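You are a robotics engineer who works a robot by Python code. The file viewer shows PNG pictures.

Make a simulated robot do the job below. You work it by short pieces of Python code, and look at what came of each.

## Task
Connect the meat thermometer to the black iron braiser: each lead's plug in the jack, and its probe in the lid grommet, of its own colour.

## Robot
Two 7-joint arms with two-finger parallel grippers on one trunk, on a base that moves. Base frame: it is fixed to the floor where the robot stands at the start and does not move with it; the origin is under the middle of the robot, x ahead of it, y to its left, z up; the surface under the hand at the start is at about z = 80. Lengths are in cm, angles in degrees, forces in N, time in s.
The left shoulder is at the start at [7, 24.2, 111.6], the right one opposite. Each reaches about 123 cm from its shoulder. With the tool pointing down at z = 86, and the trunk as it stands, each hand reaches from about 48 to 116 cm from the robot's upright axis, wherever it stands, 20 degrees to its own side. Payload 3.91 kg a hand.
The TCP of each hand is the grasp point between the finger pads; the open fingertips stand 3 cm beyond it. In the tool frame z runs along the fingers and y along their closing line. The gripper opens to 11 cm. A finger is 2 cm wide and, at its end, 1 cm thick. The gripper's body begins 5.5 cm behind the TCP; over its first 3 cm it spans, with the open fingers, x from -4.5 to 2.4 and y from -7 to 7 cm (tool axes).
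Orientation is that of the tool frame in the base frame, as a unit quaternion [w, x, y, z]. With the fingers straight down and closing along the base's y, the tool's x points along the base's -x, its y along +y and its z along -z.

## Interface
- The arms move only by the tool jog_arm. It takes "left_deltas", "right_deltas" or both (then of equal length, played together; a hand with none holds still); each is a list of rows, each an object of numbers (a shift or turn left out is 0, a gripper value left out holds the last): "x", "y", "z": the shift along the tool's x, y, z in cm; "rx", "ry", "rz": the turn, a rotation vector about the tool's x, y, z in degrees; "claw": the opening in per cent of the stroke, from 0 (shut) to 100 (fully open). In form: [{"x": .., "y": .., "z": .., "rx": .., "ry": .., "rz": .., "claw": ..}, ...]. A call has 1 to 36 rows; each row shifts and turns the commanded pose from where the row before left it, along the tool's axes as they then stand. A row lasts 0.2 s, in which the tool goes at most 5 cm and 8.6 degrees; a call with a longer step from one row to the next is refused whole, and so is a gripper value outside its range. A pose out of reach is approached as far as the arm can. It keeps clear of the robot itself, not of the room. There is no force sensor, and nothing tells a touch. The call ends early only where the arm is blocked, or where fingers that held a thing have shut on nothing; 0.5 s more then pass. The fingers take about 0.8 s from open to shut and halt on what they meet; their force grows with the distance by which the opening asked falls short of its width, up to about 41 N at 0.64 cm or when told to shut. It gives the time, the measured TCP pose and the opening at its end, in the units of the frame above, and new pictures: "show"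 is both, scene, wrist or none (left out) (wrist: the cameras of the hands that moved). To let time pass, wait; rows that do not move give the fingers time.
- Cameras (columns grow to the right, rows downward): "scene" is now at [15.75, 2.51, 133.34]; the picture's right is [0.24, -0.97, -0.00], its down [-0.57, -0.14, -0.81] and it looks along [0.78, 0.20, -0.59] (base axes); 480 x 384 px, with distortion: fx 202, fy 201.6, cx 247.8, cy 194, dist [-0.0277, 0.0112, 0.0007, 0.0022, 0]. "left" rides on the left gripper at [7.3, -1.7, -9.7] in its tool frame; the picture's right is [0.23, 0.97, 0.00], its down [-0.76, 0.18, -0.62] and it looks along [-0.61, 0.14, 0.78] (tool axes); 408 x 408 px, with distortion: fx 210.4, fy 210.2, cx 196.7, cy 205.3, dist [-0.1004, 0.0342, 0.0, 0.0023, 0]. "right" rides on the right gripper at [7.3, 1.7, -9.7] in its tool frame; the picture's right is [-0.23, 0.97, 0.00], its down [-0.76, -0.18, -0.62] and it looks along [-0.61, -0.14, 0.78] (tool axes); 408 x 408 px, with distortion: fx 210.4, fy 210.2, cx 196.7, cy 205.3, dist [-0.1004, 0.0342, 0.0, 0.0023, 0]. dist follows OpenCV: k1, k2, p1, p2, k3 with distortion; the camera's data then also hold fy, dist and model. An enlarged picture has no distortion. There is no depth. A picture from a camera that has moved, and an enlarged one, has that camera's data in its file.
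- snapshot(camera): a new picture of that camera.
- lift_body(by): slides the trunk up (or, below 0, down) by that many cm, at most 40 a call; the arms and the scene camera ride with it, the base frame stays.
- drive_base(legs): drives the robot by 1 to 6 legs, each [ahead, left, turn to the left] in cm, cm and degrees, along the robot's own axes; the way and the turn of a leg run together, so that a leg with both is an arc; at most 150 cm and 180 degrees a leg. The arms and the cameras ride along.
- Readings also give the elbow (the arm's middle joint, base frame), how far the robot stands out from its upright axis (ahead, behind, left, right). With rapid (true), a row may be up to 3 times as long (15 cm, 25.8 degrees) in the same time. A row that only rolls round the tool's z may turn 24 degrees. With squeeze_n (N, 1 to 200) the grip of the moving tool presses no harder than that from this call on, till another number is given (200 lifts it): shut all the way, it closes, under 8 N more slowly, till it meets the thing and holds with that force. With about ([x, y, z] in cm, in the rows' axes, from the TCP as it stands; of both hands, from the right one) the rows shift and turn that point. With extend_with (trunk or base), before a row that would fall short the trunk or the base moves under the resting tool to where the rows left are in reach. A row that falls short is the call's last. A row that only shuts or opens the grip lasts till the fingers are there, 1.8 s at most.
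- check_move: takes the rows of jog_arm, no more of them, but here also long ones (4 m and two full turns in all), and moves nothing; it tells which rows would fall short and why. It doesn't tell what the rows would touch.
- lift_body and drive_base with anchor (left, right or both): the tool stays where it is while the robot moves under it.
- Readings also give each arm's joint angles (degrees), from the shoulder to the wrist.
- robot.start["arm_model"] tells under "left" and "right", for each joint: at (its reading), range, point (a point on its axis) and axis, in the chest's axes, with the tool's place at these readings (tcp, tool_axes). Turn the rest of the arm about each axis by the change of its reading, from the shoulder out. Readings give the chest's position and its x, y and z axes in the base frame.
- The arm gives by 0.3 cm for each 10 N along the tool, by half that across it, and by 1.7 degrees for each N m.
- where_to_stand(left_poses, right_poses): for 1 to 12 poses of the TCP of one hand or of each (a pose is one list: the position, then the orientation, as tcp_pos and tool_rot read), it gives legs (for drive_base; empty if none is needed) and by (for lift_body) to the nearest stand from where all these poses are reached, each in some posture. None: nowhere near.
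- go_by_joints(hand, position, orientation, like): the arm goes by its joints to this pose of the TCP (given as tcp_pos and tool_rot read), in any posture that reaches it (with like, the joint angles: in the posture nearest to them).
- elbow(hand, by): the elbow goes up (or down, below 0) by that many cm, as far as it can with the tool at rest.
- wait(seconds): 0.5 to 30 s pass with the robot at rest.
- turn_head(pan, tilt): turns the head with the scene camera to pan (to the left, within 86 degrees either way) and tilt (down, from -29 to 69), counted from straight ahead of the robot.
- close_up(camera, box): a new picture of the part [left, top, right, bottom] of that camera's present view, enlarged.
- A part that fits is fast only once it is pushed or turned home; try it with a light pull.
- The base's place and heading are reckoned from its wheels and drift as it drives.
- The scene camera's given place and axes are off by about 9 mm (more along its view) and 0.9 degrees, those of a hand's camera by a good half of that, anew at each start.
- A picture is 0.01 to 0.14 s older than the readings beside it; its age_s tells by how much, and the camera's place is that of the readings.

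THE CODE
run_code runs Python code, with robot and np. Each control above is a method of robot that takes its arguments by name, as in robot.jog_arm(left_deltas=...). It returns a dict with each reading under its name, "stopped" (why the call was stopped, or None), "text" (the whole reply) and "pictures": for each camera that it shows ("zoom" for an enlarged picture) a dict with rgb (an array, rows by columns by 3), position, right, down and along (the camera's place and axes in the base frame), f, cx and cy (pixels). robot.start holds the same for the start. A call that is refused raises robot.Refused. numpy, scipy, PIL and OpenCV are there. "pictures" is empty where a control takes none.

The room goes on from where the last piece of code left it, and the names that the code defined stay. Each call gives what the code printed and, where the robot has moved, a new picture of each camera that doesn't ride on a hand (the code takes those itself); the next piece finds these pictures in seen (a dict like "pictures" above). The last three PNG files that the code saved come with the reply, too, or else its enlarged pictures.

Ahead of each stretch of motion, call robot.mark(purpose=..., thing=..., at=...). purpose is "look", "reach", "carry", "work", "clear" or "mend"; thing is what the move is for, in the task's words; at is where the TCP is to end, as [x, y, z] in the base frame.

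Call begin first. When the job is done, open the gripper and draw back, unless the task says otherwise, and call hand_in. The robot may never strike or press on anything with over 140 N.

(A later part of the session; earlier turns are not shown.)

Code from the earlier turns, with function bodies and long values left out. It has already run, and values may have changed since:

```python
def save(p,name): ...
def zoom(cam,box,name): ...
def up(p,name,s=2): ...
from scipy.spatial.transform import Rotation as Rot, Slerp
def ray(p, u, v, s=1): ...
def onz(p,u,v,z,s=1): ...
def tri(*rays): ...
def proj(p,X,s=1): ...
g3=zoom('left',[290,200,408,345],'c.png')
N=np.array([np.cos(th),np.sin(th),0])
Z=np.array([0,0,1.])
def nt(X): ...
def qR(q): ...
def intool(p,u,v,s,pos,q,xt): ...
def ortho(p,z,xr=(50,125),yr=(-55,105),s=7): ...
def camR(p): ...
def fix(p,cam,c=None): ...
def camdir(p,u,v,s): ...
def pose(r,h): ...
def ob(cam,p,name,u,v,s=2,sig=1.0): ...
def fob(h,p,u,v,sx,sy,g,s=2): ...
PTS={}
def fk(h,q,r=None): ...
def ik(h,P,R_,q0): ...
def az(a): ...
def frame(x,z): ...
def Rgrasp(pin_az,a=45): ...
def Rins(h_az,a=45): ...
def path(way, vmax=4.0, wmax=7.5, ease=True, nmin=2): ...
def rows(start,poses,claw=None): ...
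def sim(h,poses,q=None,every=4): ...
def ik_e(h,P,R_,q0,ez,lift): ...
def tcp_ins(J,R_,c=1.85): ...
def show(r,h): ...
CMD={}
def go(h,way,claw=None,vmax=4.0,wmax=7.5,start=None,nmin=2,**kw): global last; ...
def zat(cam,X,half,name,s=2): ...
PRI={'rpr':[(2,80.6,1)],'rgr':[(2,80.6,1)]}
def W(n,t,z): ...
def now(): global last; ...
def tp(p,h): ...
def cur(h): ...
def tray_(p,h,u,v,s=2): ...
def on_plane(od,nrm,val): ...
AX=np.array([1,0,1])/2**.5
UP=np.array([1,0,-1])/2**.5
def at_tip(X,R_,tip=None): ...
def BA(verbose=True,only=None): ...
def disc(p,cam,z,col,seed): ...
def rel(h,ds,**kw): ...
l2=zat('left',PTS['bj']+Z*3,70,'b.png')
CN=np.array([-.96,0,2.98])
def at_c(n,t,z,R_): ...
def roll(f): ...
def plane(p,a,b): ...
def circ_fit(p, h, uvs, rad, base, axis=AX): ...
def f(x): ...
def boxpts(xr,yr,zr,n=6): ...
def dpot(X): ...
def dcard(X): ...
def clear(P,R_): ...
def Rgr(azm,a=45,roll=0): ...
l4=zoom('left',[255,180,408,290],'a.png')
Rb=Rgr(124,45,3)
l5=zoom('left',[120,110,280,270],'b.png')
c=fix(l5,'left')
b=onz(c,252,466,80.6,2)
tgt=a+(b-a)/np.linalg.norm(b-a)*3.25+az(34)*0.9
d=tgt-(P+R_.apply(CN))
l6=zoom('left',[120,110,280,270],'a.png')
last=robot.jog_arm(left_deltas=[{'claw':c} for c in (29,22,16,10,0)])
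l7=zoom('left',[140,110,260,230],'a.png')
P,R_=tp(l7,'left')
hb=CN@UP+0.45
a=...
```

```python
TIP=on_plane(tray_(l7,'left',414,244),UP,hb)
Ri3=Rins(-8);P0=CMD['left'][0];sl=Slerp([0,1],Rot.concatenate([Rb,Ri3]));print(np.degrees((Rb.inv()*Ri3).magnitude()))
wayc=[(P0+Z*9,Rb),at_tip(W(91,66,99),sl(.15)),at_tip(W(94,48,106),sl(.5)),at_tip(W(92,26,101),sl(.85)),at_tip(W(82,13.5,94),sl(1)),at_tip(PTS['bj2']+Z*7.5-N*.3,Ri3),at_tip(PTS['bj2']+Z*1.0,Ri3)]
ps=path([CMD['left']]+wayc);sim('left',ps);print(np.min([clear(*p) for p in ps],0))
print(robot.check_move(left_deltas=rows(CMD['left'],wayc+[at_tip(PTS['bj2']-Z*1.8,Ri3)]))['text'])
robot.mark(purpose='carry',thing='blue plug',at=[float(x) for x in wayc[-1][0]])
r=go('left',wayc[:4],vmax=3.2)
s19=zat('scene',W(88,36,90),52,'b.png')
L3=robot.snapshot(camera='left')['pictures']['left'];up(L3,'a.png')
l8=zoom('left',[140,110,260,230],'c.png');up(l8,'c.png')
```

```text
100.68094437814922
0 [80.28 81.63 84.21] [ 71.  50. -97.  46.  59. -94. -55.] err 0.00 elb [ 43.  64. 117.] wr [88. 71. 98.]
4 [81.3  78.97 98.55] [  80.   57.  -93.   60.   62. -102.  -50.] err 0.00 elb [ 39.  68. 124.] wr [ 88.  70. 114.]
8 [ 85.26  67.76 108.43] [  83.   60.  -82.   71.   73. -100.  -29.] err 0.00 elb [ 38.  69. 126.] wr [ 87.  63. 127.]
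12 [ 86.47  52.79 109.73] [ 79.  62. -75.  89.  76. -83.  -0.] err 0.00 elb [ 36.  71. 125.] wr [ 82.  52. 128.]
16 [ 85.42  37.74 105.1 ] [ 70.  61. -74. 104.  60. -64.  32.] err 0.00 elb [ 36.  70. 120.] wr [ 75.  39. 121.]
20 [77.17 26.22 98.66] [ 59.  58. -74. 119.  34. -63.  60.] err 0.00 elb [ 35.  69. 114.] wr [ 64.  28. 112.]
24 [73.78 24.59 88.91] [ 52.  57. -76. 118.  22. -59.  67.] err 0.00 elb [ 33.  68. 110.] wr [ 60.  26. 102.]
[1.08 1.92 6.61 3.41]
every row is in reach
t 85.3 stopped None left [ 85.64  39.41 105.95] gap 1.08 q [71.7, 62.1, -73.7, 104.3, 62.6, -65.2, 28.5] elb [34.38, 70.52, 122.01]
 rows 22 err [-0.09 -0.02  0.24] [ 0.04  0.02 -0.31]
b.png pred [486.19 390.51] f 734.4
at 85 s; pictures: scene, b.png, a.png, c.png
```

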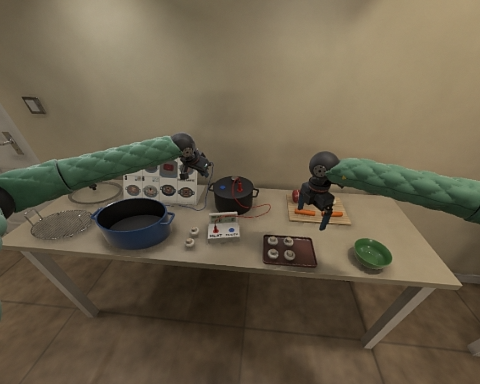

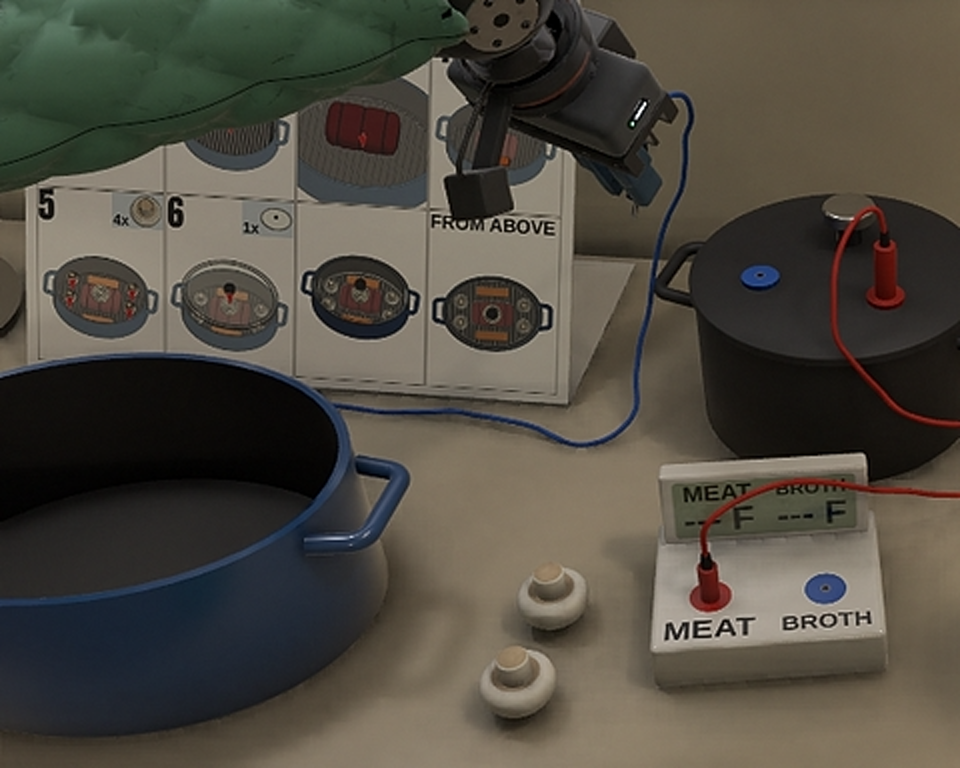

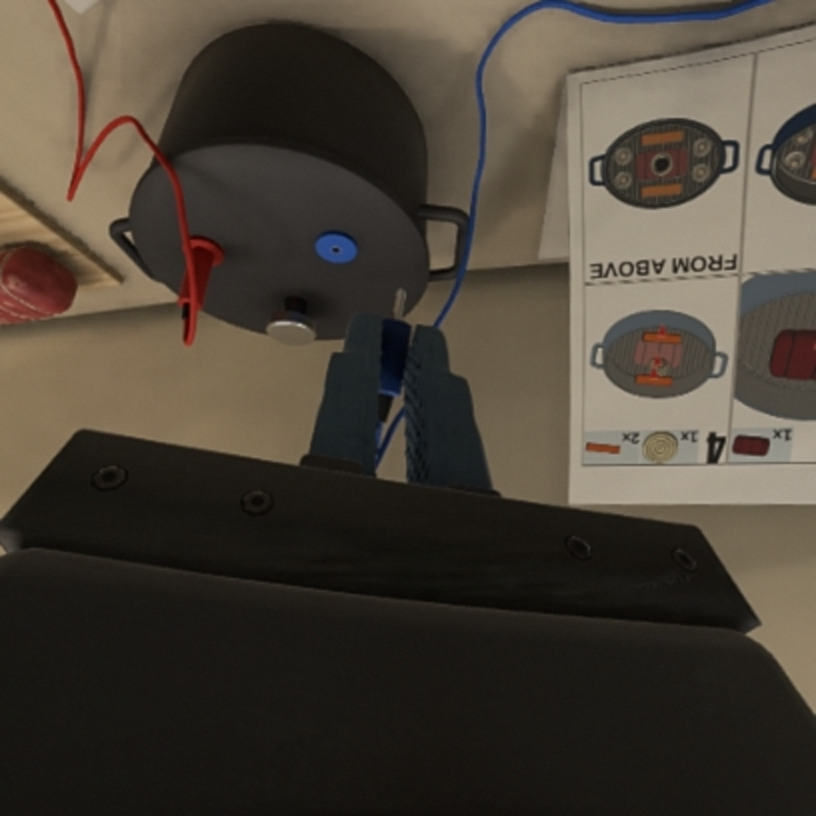

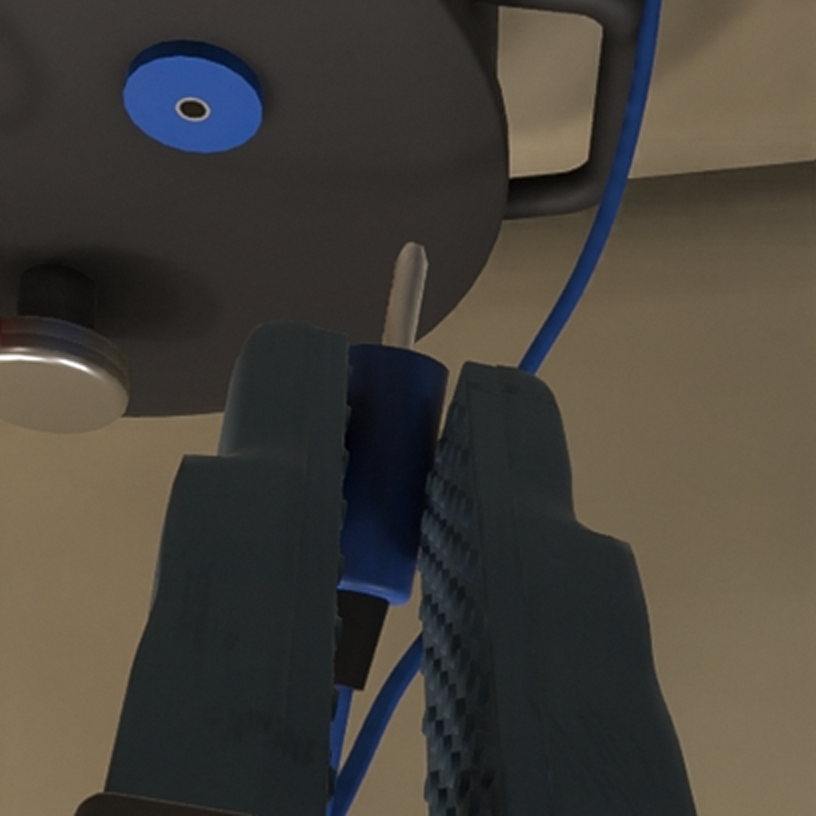

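```python
ob('left',l8,'bg',192,109)
r=go('left',wayc[4:6],vmax=3)
L4=robot.snapshot(camera='left')['pictures']['left'];up(L4,'a.png')
l9=zat('left',PTS['bj2'],36,'c.png')
s20=zat('scene',W(84,22,88),36,'b.png')
```

```text
t 88.5 stopped None left [73.5  24.69 95.59] gap 1.08 q [57.7, 59.4, -76.6, 123.5, 27.5, -63.2, 65.9] elb [33.33, 69.27, 113.8]
 rows 10 err [0.01 0.14 0.18] [ 0.19 -0.17  0.01]
c.png pred [413.02 423.49] f 1056.1
b.png pred [488.91 389.54] f 1068.1
at 89 s; pictures: scene, a.png, c.png, b.png
```

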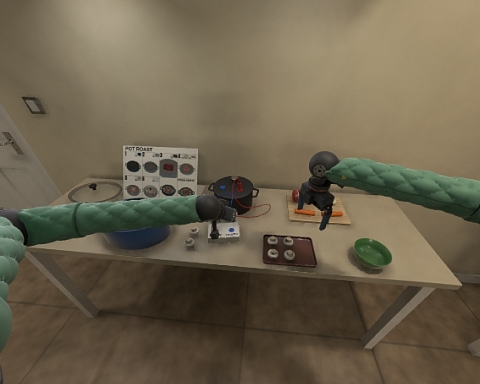

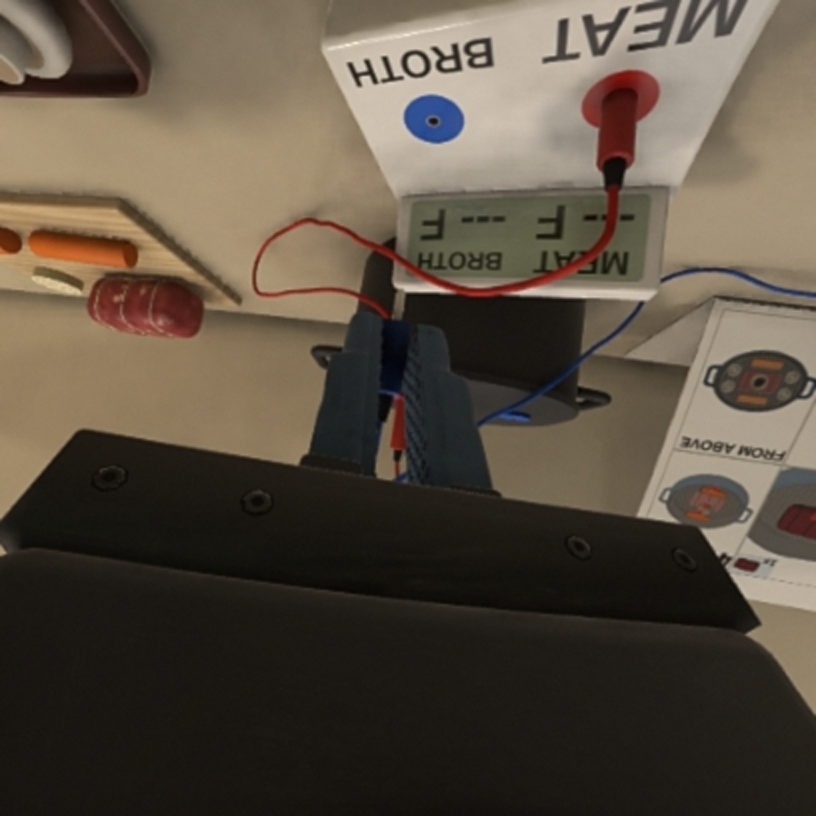

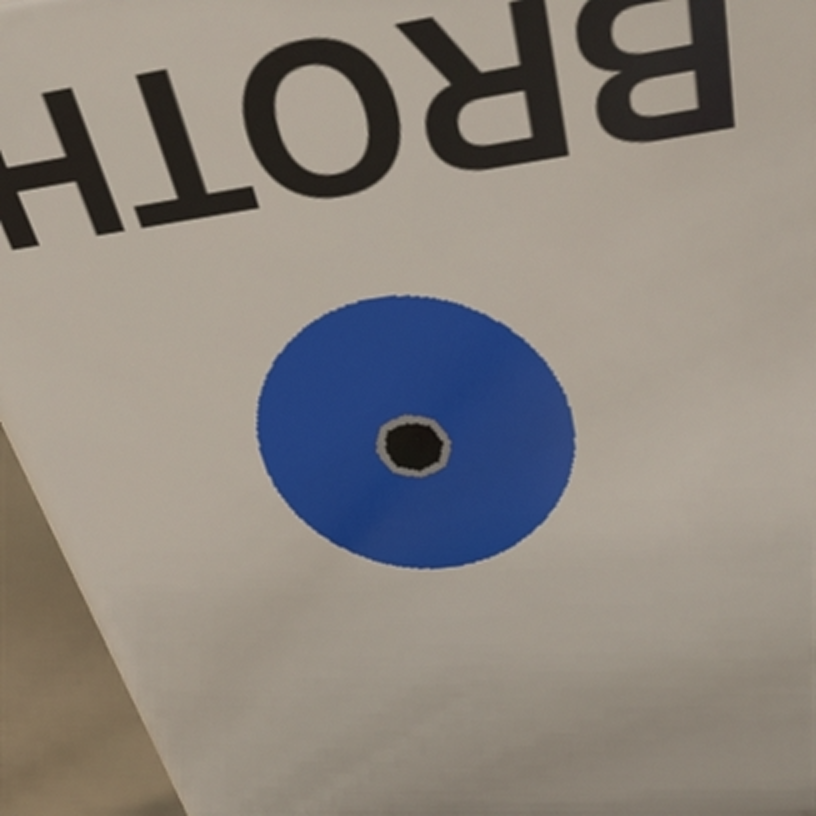

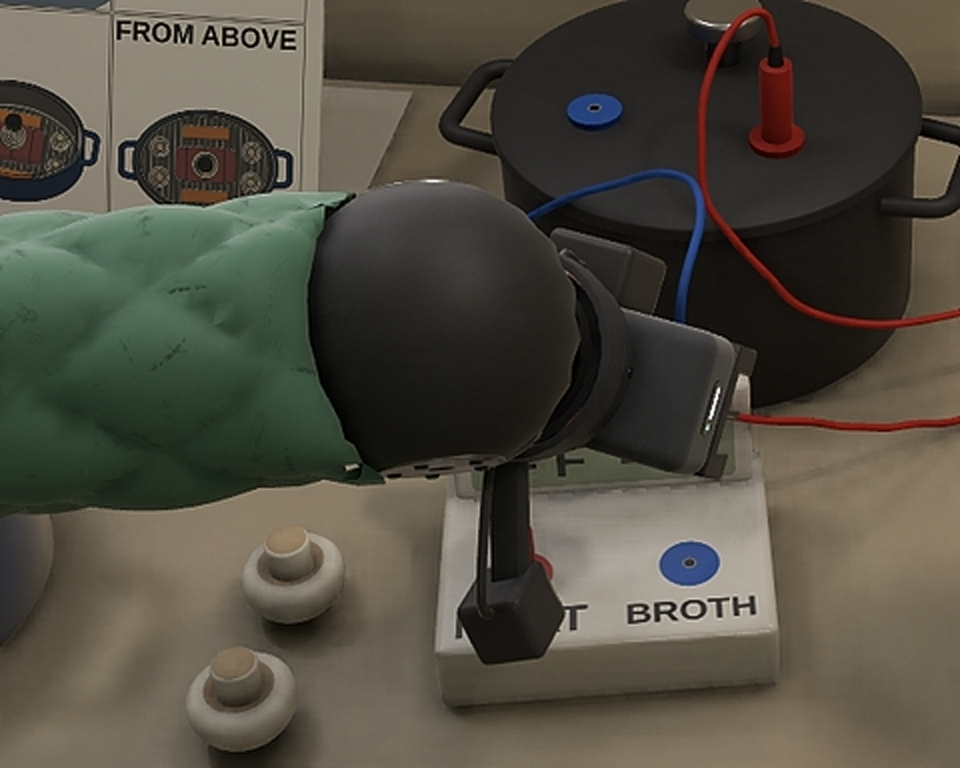

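```python
ob('left',l9,'bj2',414,446);ob('scene',s20,'bj2',689,562.5);ob('scene',s20,'bg',594,107)
BA(only=['bj2','bg'])
print('red cable',nt(onz(fix(l2,'left'),450,503,90,2)),nt(onz(fix(l2,'left'),380,511,89.8,2)),nt(onz(fix(s19,'scene'),830,485,89.5,2)))
print(disc(l9,'left',83.6,'b',(414,350)))
r=go('left',[at_tip(PTS['bj2']+Z*0.85,Ri3)],vmax=2.5)
l10=zoom('left',[160,105,240,185],'a.png');up(l10,'a.png')
r33=zat('right',PTS['bj2']+Z,25,'b.png')
s21=zat('scene',PTS['bj2']+Z*2,16,'c.png')
```

```text
cost 16.9 finger [0.97 3.01 0.08]
left [ 0.02  0.26 -0.36 -0.28  0.03 -0.13] [0.04 0.05 0.05 0.16 0.13 0.07]
right [-0.4   0.27  0.37  0.21  0.09  0.05] [0.03 0.04 0.04 0.1  0.09 0.07]
scene [-0.48  0.91  0.92 -0.03  0.97 -0.21] [0.21 0.18 0.09 0.13 0.14 0.07]
bg [95.06 34.57 92.73] [0.07 0.06 0.06] nt [99.16 19.96 92.73]
bj2 [76.12 24.29 83.7 ] [0.1  0.06 0.11] nt [78.9  12.63 83.7 ]
max res 1.2 11 58
red cable [79.98 14.31 90.  ] [80.49 12.09 89.8 ] [81.83 12.6  89.5 ]
((76.25862884521484, 24.291770935058594), (2.4838080406188965, 2.498208522796631), 116.91607666015625)
t 89.9 stopped None left [73.83 24.56 89.01] gap 1.08 q [53.5, 57.8, -78.4, 119.5, 21.6, -59.2, 67.9] elb [33.0, 68.26, 111.26]
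 rows 5 err [ 0.02 -0.05  0.15] [ 0.19 -0.17  0.01]
b.png pred [422.41 412.16] f 1609.7
c.png pred [487.42 399.37] f 2406.7
at 90 s; pictures: scene, a.png, b.png, c.png
```

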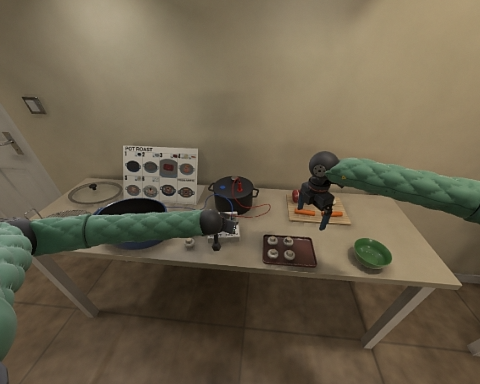

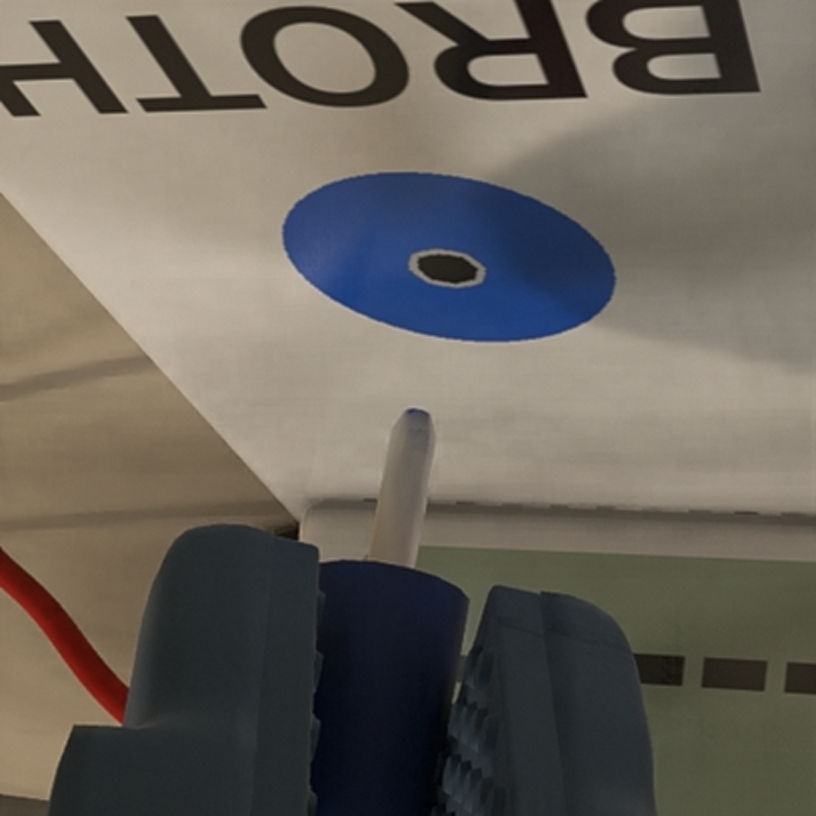

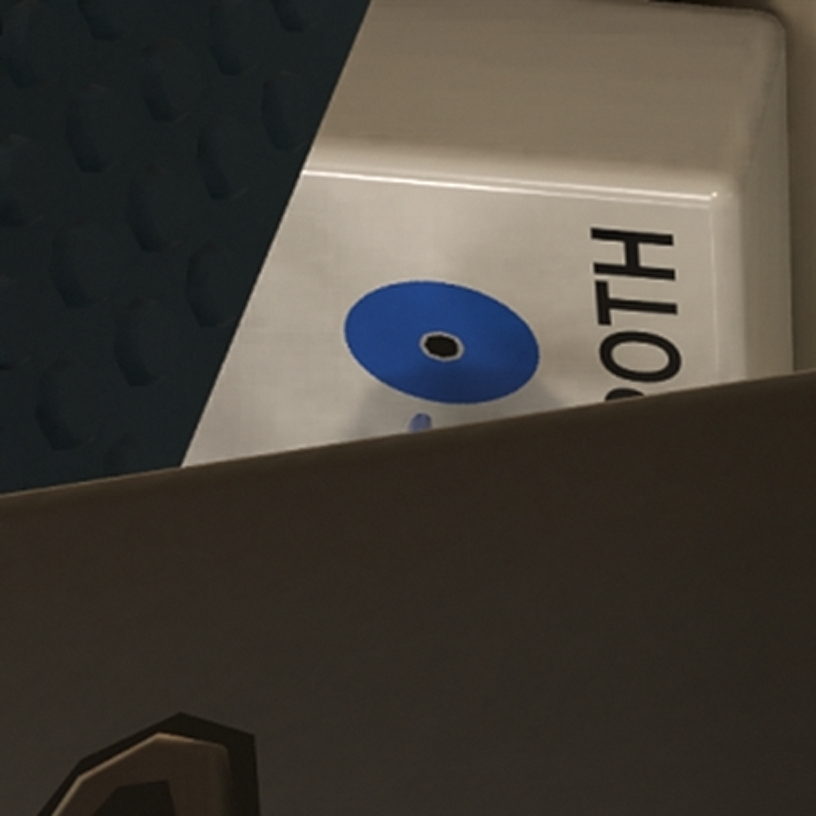

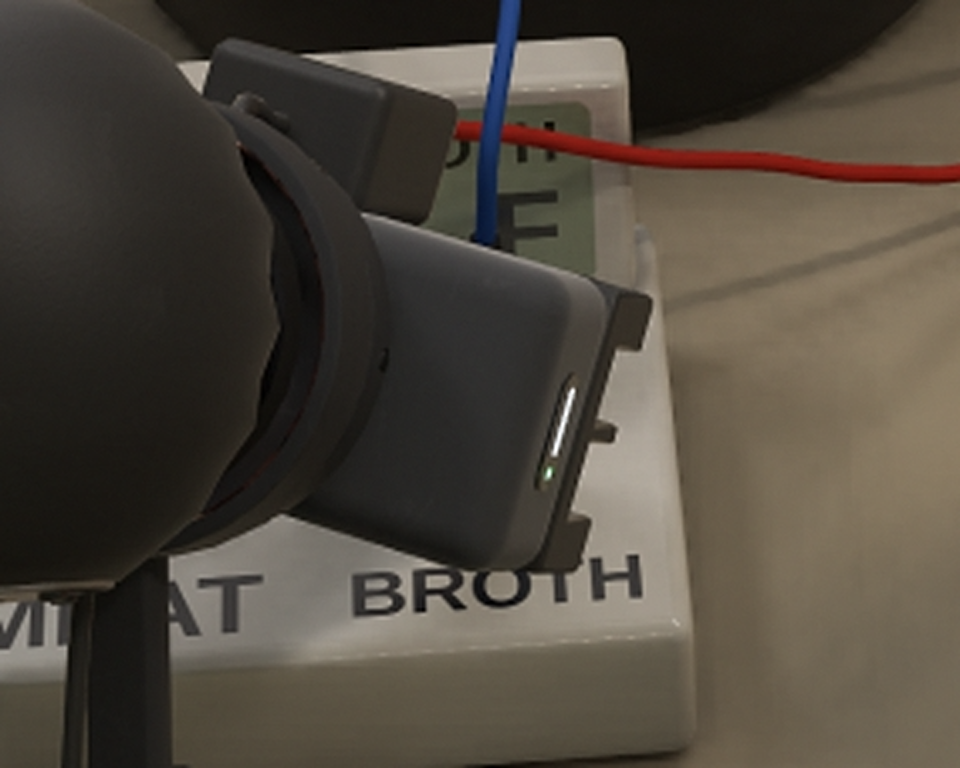

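```python
c=fix(l10,'left');q=fix(r33,'right')
J,e=tri(ray(c,447,268,2),ray(q,442,346,2));t,e2=tri(ray(c,416,410,2),ray(q,422,417,2));d=J-t;print(J,e,t,e2,'d',d)
P,R_=tp(l10,'left');print('model',P+R_.apply(TIP),disc(l10,'left',J[2],'b',(400,210)))
if np.linalg.norm(d[:2])<0.4:
    robot.mark(purpose='work',thing='blue plug',at=[float(x) for x in CMD['left'][0]+d-Z*1.4])
    r=rel('left',[(d[0],d[1],-.5),(d[0],d[1],d[2]-0.6)],vmax=0.5)
    l11=zoom('left',[160,105,240,185],'a.png');up(l11,'a.png');print(tp(l11,'left')[0])
```

```text
[76.17 24.22 83.69] [0.01, 0.01] [76.12 24.18 84.85] [0.0, 0.0] d [ 0.05  0.04 -1.16]
model [76.3  24.18 84.78] ((76.1198959350586, 24.230634689331055), (2.452697277069092, 2.4700090885162354), 174.6370849609375)
t 91.4 stopped None left [73.92 24.68 87.3 ] gap 1.08 q [52.2, 57.3, -78.4, 118.4, 19.9, -58.2, 68.4] elb [32.87, 67.8, 110.33]
 rows 6 err [0.06 0.02 0.2 ] [ 0.16 -0.43 -0.24]
[73.98 24.51 87.35]
at 91 s; pictures: scene, a.png
```

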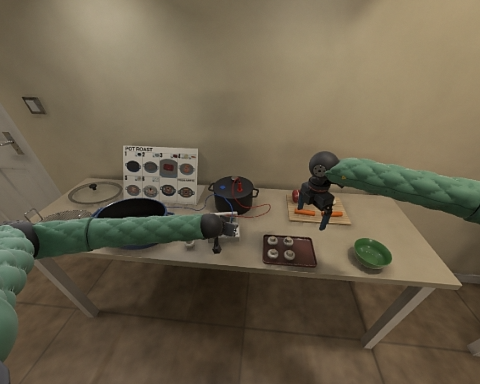

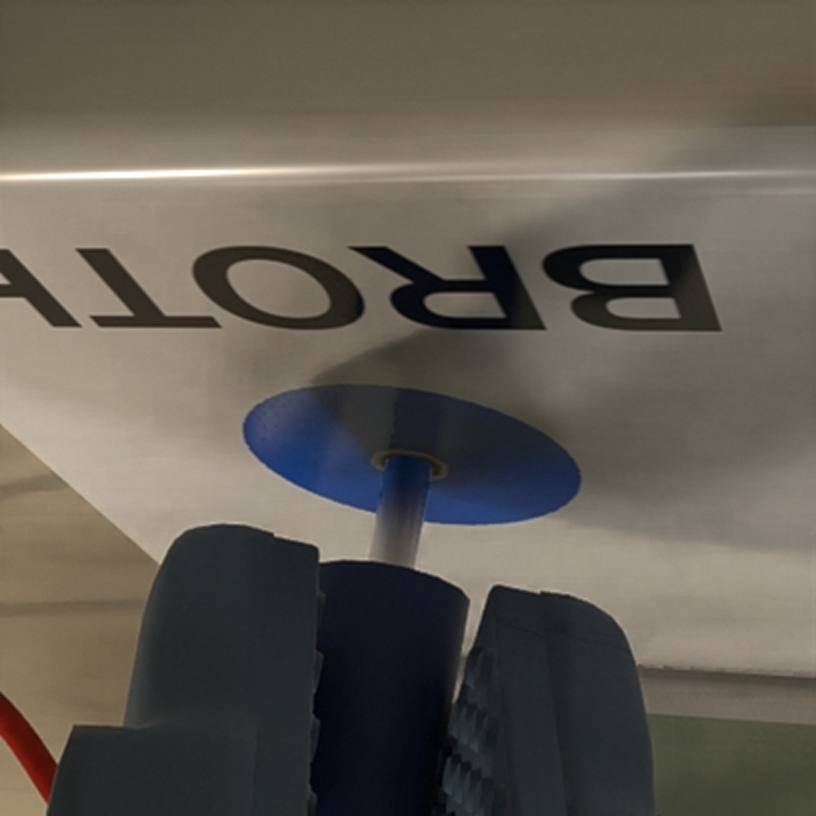

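```python
r=rel('left',[(0,0,-1.35)],vmax=0.5)
l12=zoom('left',[160,105,240,185],'a.png');up(l12,'a.png');print(tp(l12,'left')[0])
r34=zat('right',PTS['bj2']+Z,25,'b.png')
```

```text
t 92.6 stopped None left [73.81 24.65 86.27] gap 1.08 q [52.0, 57.2, -79.4, 117.7, 18.5, -57.1, 69.5] elb [33.08, 67.78, 110.04]
 rows 5 err [-0.05 -0.01  0.52] [-0.02 -0.78 -0.18]
[73.89 24.5  86.4 ]
b.png pred [421.7  412.32] f 1609.7
at 93 s; pictures: scene, a.png, b.png
```

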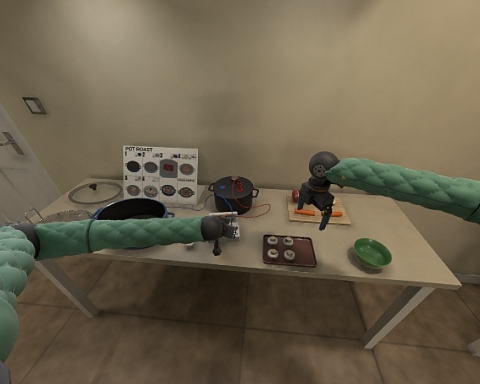

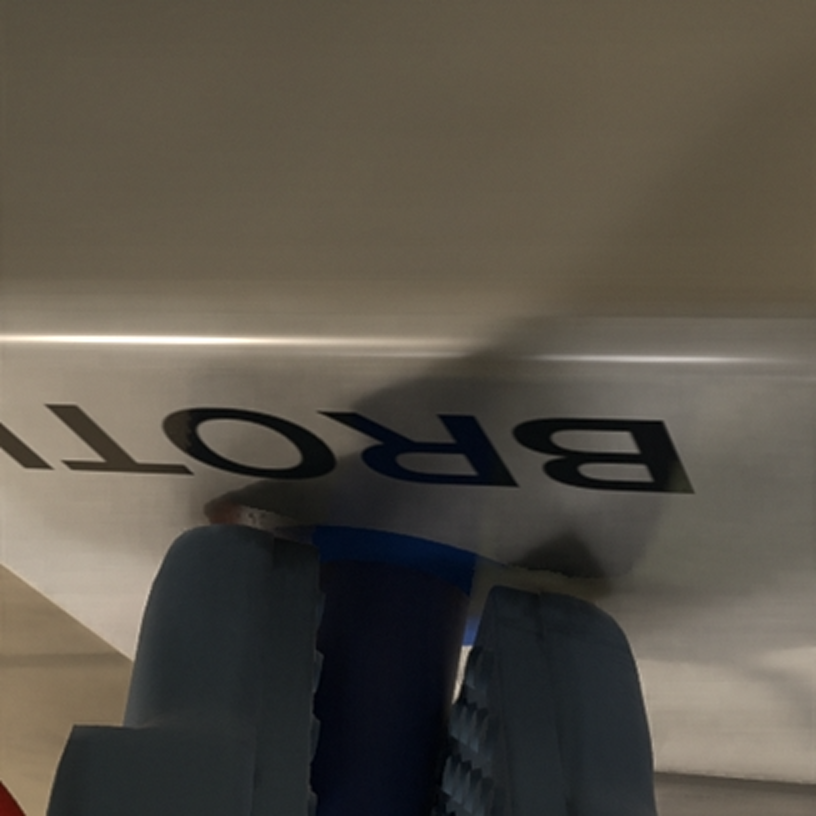

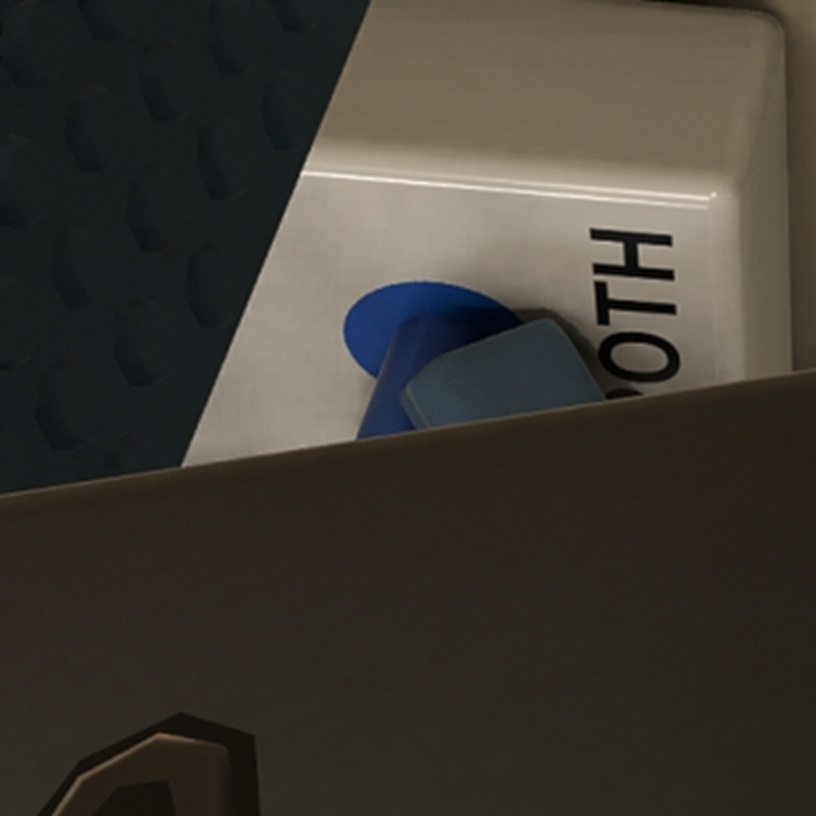

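```python
r=rel('left',[(0,0,0.35)],vmax=0.2,claw=0,squeeze_n=1.0)
r=rel('left',[(0,0,0.5)],vmax=0.3)
l13=zoom('left',[160,105,240,185],'a.png');up(l13,'a.png');print(tp(l13,'left')[0])
r35=zat('right',PTS['bj2']+Z,25,'b.png')
```

```text
t 93.5 stopped None left [73.83 24.64 86.25] gap 1.15 q [52.3, 57.1, -79.4, 117.7, 19.2, -57.6, 69.1] elb [32.96, 67.57, 110.43]
 rows 4 err [-0.03 -0.02  0.15] [ 0.23 -0.28 -0.09]
t 94.9 stopped None left [74.01 24.67 86.58] gap 1.15 q [52.5, 57.1, -79.3, 118.0, 19.9, -58.0, 68.7] elb [33.08, 67.76, 110.3]
 rows 4 err [ 0.15  0.01 -0.02] [ 0.25 -0.03 -0.09]
[74.05 24.46 86.59]
b.png pred [423.36 411.87] f 1609.7
at 95 s; pictures: scene, a.png, b.png
```

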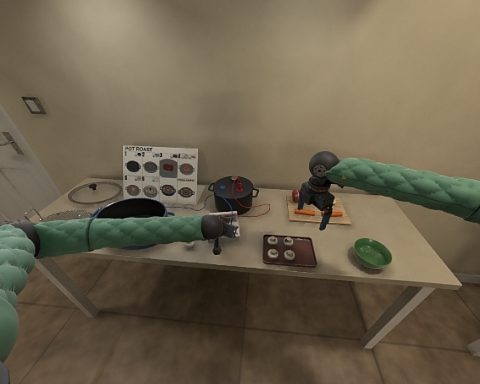

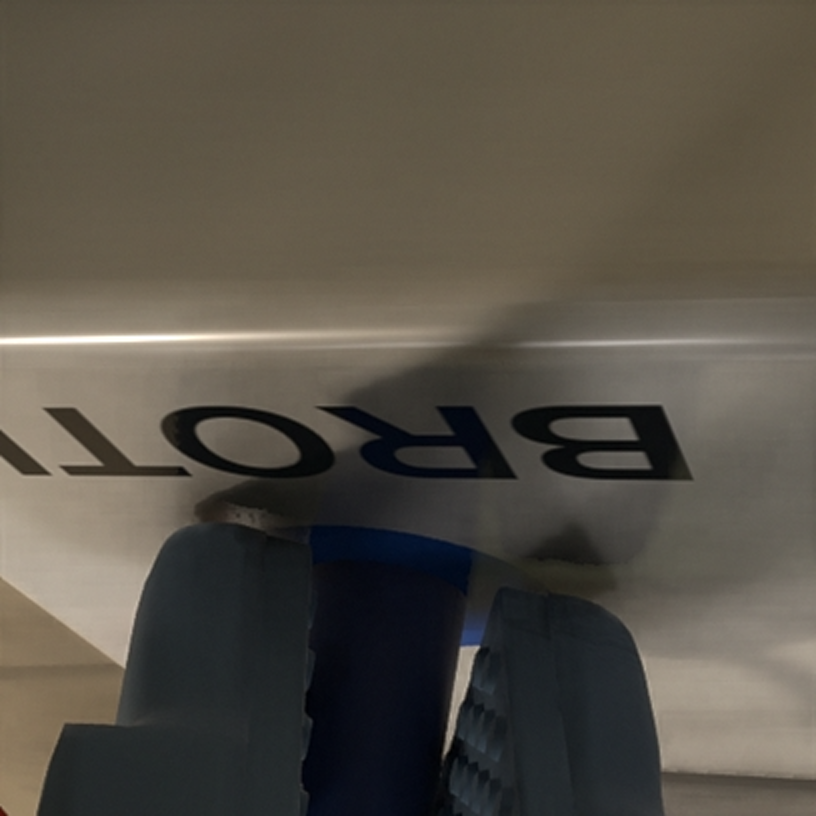

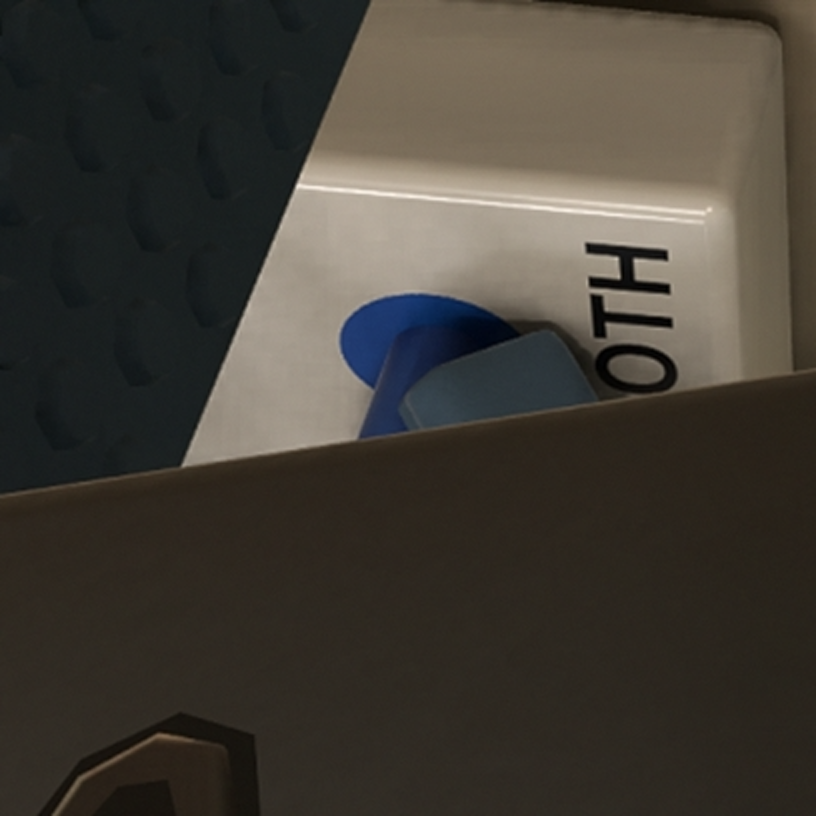

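```python
P,R_=CMD['left']
robot.mark(purpose='clear',thing='blue plug',at=[float(x) for x in P-az(-8)*5+Z*6])
r=rel('left',[(0,0,-0.3)],vmax=0.3,claw=(10,28),squeeze_n=200)
P,R_=CMD['left']
r=go('left',[(P-az(-8)*3+Z*1.5,R_),(P-az(-8)*5+Z*7,R_)],vmax=3)
Rp=Rgr(98,55,0);Pp=at_c(94.5,68.8,80.1,Rp)[0];sl=Slerp([0,1],Rot.concatenate([R_,Rp]))
wayd=[(W(75,22,103),sl(.12)),(W(87,48,104),sl(.62)),(Pp+Z*12,Rp)]
ps=path([CMD['left']]+wayd);print(np.min([clear(*p) for p in ps],0))
robot.mark(purpose='reach',thing='blue probe',at=[float(x) for x in Pp])
if np.min([clear(*p) for p in ps])>3:
    r=go('left',wayd,claw=30)
L5=robot.snapshot(camera='left')['pictures']['left'];up(L5,'a.png')
l14=zoom('left',[120,90,280,250],'c.png');up(l14,'c.png')
s22=zat('scene',W(86,22,88),42,'b.png')
```

```text
t 96.3 stopped None left [73.85 24.57 86.36] gap 3.08 q [52.3, 57.1, -79.3, 117.8, 19.6, -57.8, 68.8] elb [32.84, 67.62, 110.63]
 rows 3 err [-0.01 -0.09  0.06] [ 0.14 -0.06 -0.14]
t 97.9 stopped None left [68.92 25.47 93.47] gap 3.08 q [54.3, 62.3, -77.5, 127.7, 23.2, -63.1, 69.0] elb [30.19, 70.61, 114.02]
 rows 5 err [0.01 0.12 0.17] [ 0.14 -0.06 -0.14]
[ 7.32  6.92 15.24 12.72]
t 102.1 stopped None left [83.45 81.37 95.34] gap 3.36 q [78.0, 62.0, -91.3, 66.4, 55.2, -85.9, -71.8] elb [35.05, 70.31, 123.5]
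 rows 19 err [0.17 0.13 0.25] [ 0.08 -0.12  0.21]
b.png pred [485.01 389.16] f 914.9
at 102 s; pictures: scene, a.png, c.png, b.png
```

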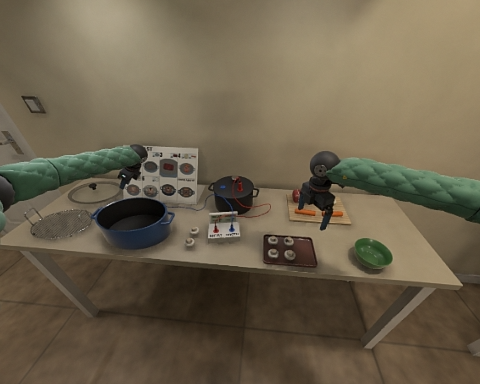

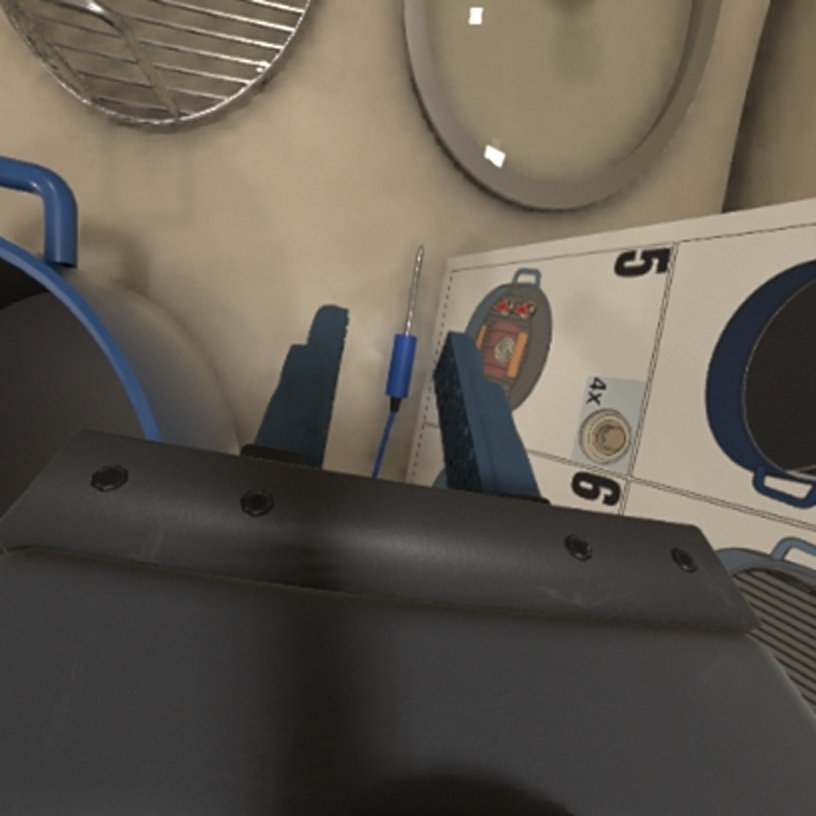

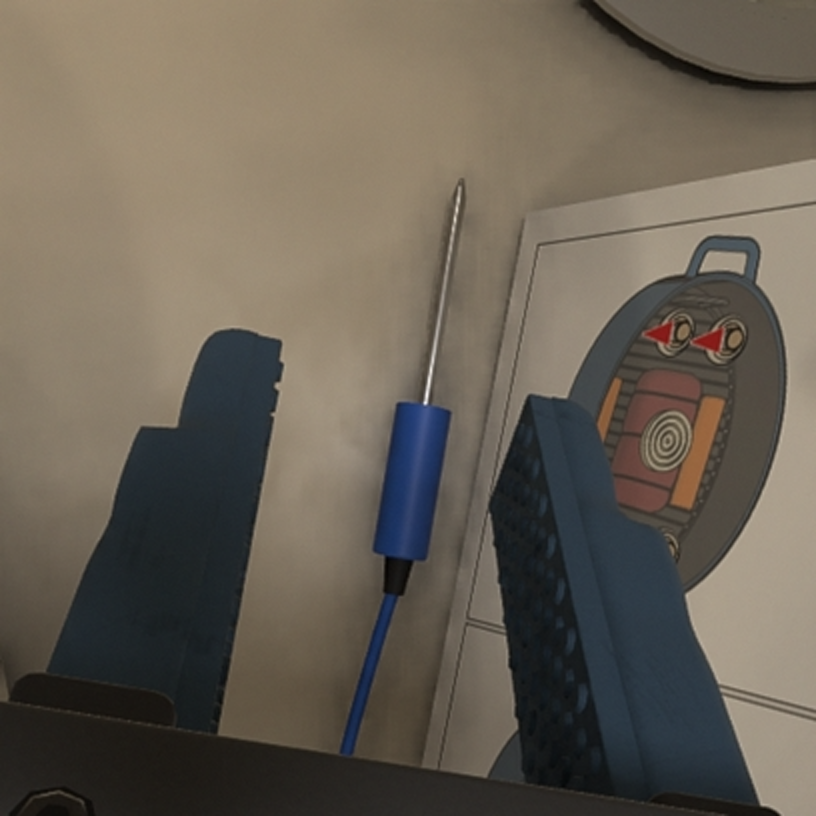

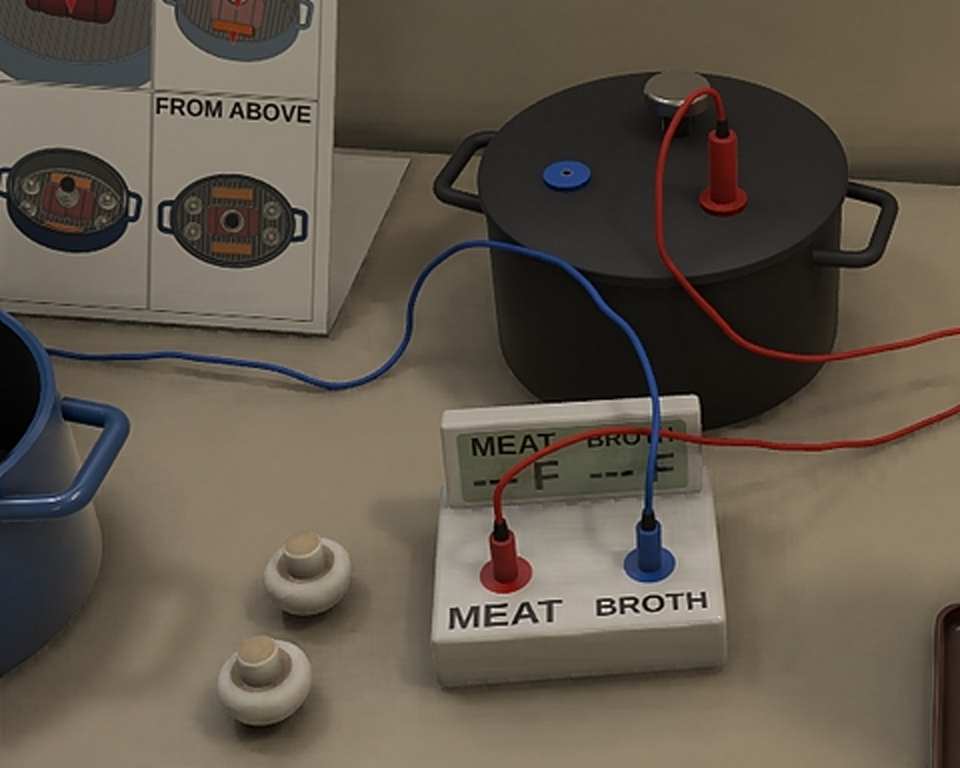

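```python
c=fix(l14,'left')
E={n:onz(c,*uv,80.72,2) for n,uv in dict(tip=(462,178),fl=(397,403),fr=(451,410),bl=(374,552),br=(427,559),rel=(393,594)).items()}
for n in E: print(n,nt(E[n]))
d=E['tip']-E['rel'];paz=np.degrees(np.arctan2(d[1],d[0]));print(paz,np.linalg.norm(d))
print('card',nt(onz(c,527,212,80.46,2)),nt(onz(c,421,760,80.3,2)),nt(onz(c,460,560,80.3,2)),nt(onz(fix(s22,'scene'),328,332,80.3,2)))
print('card5',tri(ray(fix(L5,'left'),675,242,2),ray(fix(l4,'left'),646,336,2),ray(fix(g3,'left'),594,356,2)),PTS['card5'])
def fpts(g): return np.vstack([np.vstack([boxpts((-1,1),(s*g/2,s*(g/2+1.05)),(0.5,3),3),boxpts((-1,1),(s*g/2,s*(g/2+1.7)),(-5.5,0.6),3)]) for s in (1,-1)])
pc=(E['fl']+E['fr'])/2-d/np.linalg.norm(d)*2.35;print(nt(pc))
for a in (45,55,65):
  for y in (0,-6):
    for off,g in ((0.3,2.4),(1.0,3.8),(1.6,5.0)):
        R_=Rgr(paz+y,a,0);X=pc-az(paz+y-90)*off;X[2]=80.08;P=X-R_.apply(CN);print(a,y,off,clear(P,R_),dcard(P+R_.apply(fpts(g))).min().round(2))
```

```text
tip [96.62 77.43 80.72]
fl [95.99 71.4  80.72]
fr [97.44 71.5  80.72]
bl [96.1  67.44 80.72]
br [97.53 67.51 80.72]
rel [96.8  66.43 80.72]
99.57451606090883 10.997548675671288
card [98.53 77.05 80.46] [98.46 62.04 80.3 ] [98.51 67.64 80.3 ] [98.81 35.08 80.3 ]
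card5 (array([92.8 , 90.91, 92.43]), [0.02, 0.08, 0.08]) [92.7  90.81 92.56]
[96.76 69.1  80.72]
45 0 0.3 [ 2.82 -1.11  4.89  3.92] -0.48
45 0 1.0 [ 2.12 -0.49  4.29  4.53] -0.48
45 0 1.6 [1.52 0.04 3.79 5.06] -0.48
45 -6 0.3 [ 1.76 -0.47  3.58  5.29] -0.48
45 -6 1.0 [1.07 0.14 3.01 5.9 ] -0.48
45 -6 1.6 [0.49 0.67 2.55 6.43] -0.48
55 0 0.3 [ 2.98 -0.59  6.16  5.06] -0.48
55 0 1.0 [2.29 0.03 5.64 5.67] -0.48
55 0 1.6 [1.69 0.56 5.21 6.2 ] -0.48
55 -6 0.3 [ 2.15 -0.05  5.25  6.15] -0.47
55 -6 1.0 [1.48 0.57 4.77 6.76] -0.47
55 -6 1.6 [0.9  1.1  4.39 7.29] -0.47
65 0 0.3 [ 3.38 -0.15  7.56  5.94] -0.48
65 0 1.0 [2.7  0.46 7.09 6.56] -0.48
65 0 1.6 [2.12 0.99 6.7  7.09] -0.48
65 -6 0.3 [2.85 0.27 6.98 6.72] -0.47
65 -6 1.0 [2.22 0.89 6.54 7.33] -0.47
65 -6 1.6 [1.66 1.42 6.19 7.86] -0.47
at 102 s; pictures: none, as the robot has not moved
```

```python
def dcard(X):
    X=nt(np.atleast_2d(X));l=np.radians(29.2);return -((X[:,0]-98.48)*np.cos(l)-(X[:,2]-80.42)*np.sin(l))
A_=50;g=3.3
RA=Rgr(99.0,A_,-9);PA=W(97.58,69.0,81.0)-RA.apply([-.96,g/2,2.98]);print(nt(RA.apply([0,1,0])))
RB=Rgr(99.0,A_,-4);PB=at_c(95.0,69.0,80.4,RB)[0]
RC=Rgr(99.0,A_,0);PC=at_c(94.5,69.0,80.08,RC)[0]
for P,R_ in path([CMD['left'],(PA+Z*3,RA),(PA,RA),(PB,RB),(PC,RC)],vmax=1.2,wmax=3): print(nt(P+R_.apply(CN)),clear(P,R_),dcard(P+R_.apply(fpts(g))).min().round(2),(P+R_.apply(fpts(g)))[:,2].min().round(2))
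print(tp(l14,'left')[0]-CMD['left'][0])
OFF=np.array([-0.08,0,-0.22])
r=go('left',[(PA+OFF+Z*5,RA),(PA+OFF+Z*1.5,RA)],vmax=2.2)
l15=zoom('left',[120,70,290,240],'a.png');up(l15,'a.png');P,R_=tp(l15,'left');print(nt(P+R_.apply([-.96,g/2,2.98])))
```

```text
[0.99 0.01 0.16]
[94.62 68.81 91.65] [ 6.83  7.11 14.75 13.11] 6.49 91.59
[94.84 68.82 90.76] [ 5.86  6.58 13.78 12.66] 5.88 90.66
[95.1  68.84 89.65] [ 4.68  5.93 12.55 12.12] 5.14 89.48
[95.33 68.87 88.53] [ 3.59  5.3  11.31 11.58] 4.42 88.31
[95.54 68.89 87.4 ] [ 2.69  4.7  10.05 11.07] 3.72 87.13
[95.71 68.92 86.28] [ 2.18  4.13  8.79 10.57] 3.05 85.95
[95.84 68.95 85.15] [ 1.62  3.59  7.51 10.1 ] 2.42 84.76
[95.93 68.98 84.03] [1.18 3.08 6.21 9.65] 1.83 83.58
[95.95 68.99 82.89] [0.85 2.54 5.13 9.12] 1.26 82.42
[95.95 68.99 81.74] [0.82 1.98 4.16 8.56] 0.7 81.27
[95.92 68.99 80.7 ] [0.85 1.44 3.39 7.99] 0.21 80.26
[95.35 69.   80.51] [0.74 1.43 3.51 7.69] 0.53 80.19
[94.84 69.   80.31] [0.69 1.39 3.66 7.31] 0.82 80.14
[94.6  69.   80.16] [0.77 1.25 3.8  6.95] 0.91 80.07
[94.5  69.   80.08] [0.83 1.17 3.88 6.74] 0.93 80.04
[ 0.09 -0.11  0.19]
t 104.0 stopped None left [84.36 81.4  85.13] gap 3.36 q [70.6, 58.7, -92.9, 62.9, 46.8, -74.9, -58.8] elb [36.59, 68.65, 119.07]
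 rows 7 err [0.15 0.08 0.24] [ 0.14 -0.27 -0.16]
[97.61 68.87 82.44]
at 104 s; pictures: scene, a.png
```

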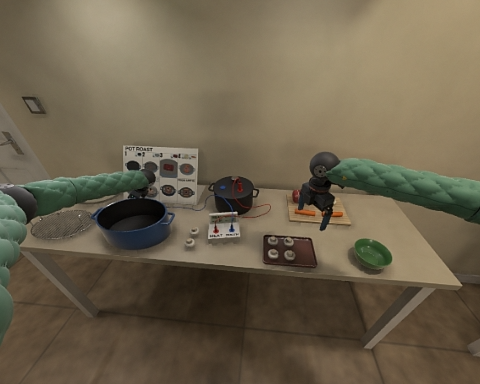

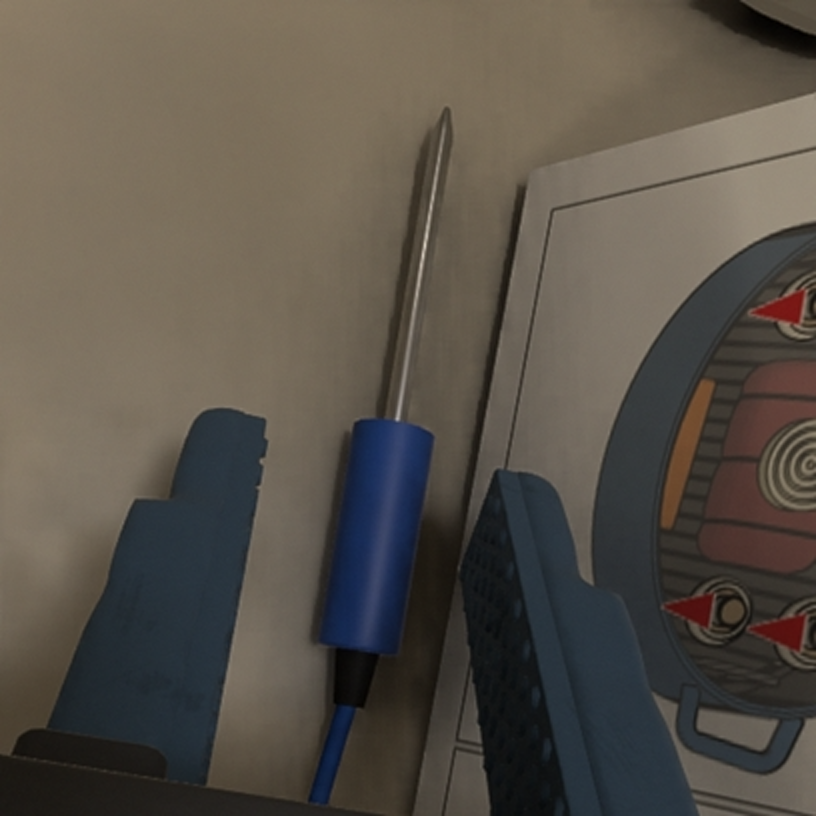

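```python
c=fix(l15,'left');fr_=nt(onz(c,434,433,80.72,2));br_=nt(onz(c,399,652,80.72,2));print(fr_,br_,nt(onz(c,529,171,80.46,2)))
dn=(fr_[0]+br_[0])/2-97.485;print(dn)
assert abs(dn)<0.15
r=go('left',[(PA+OFF+N*dn,RA),(PB+OFF,RB),(PC+OFF,RC)],vmax=0.7,wmax=2.5)
l16=zoom('left',[120,55,290,225],'a.png');up(l16,'a.png');P,R_=tp(l16,'left');print(nt(P+R_.apply(CN)),clear(P,R_))
```

```text
[97.45 71.49 80.72] [97.54 67.45 80.72] [98.46 76.9  80.46]
0.006491291279559164
t 105.8 stopped None left [83.42 81.29 83.07] gap 3.36 q [69.8, 56.3, -93.2, 58.7, 50.3, -79.0, -66.1] elb [38.05, 67.18, 117.92]
 rows 8 err [0.2  0.1  0.31] [ 0.25 -0.2  -0.1 ]
[94.59 68.97 80.2 ] [0.82 1.2  3.9  6.82]
at 106 s; pictures: scene, a.png
```

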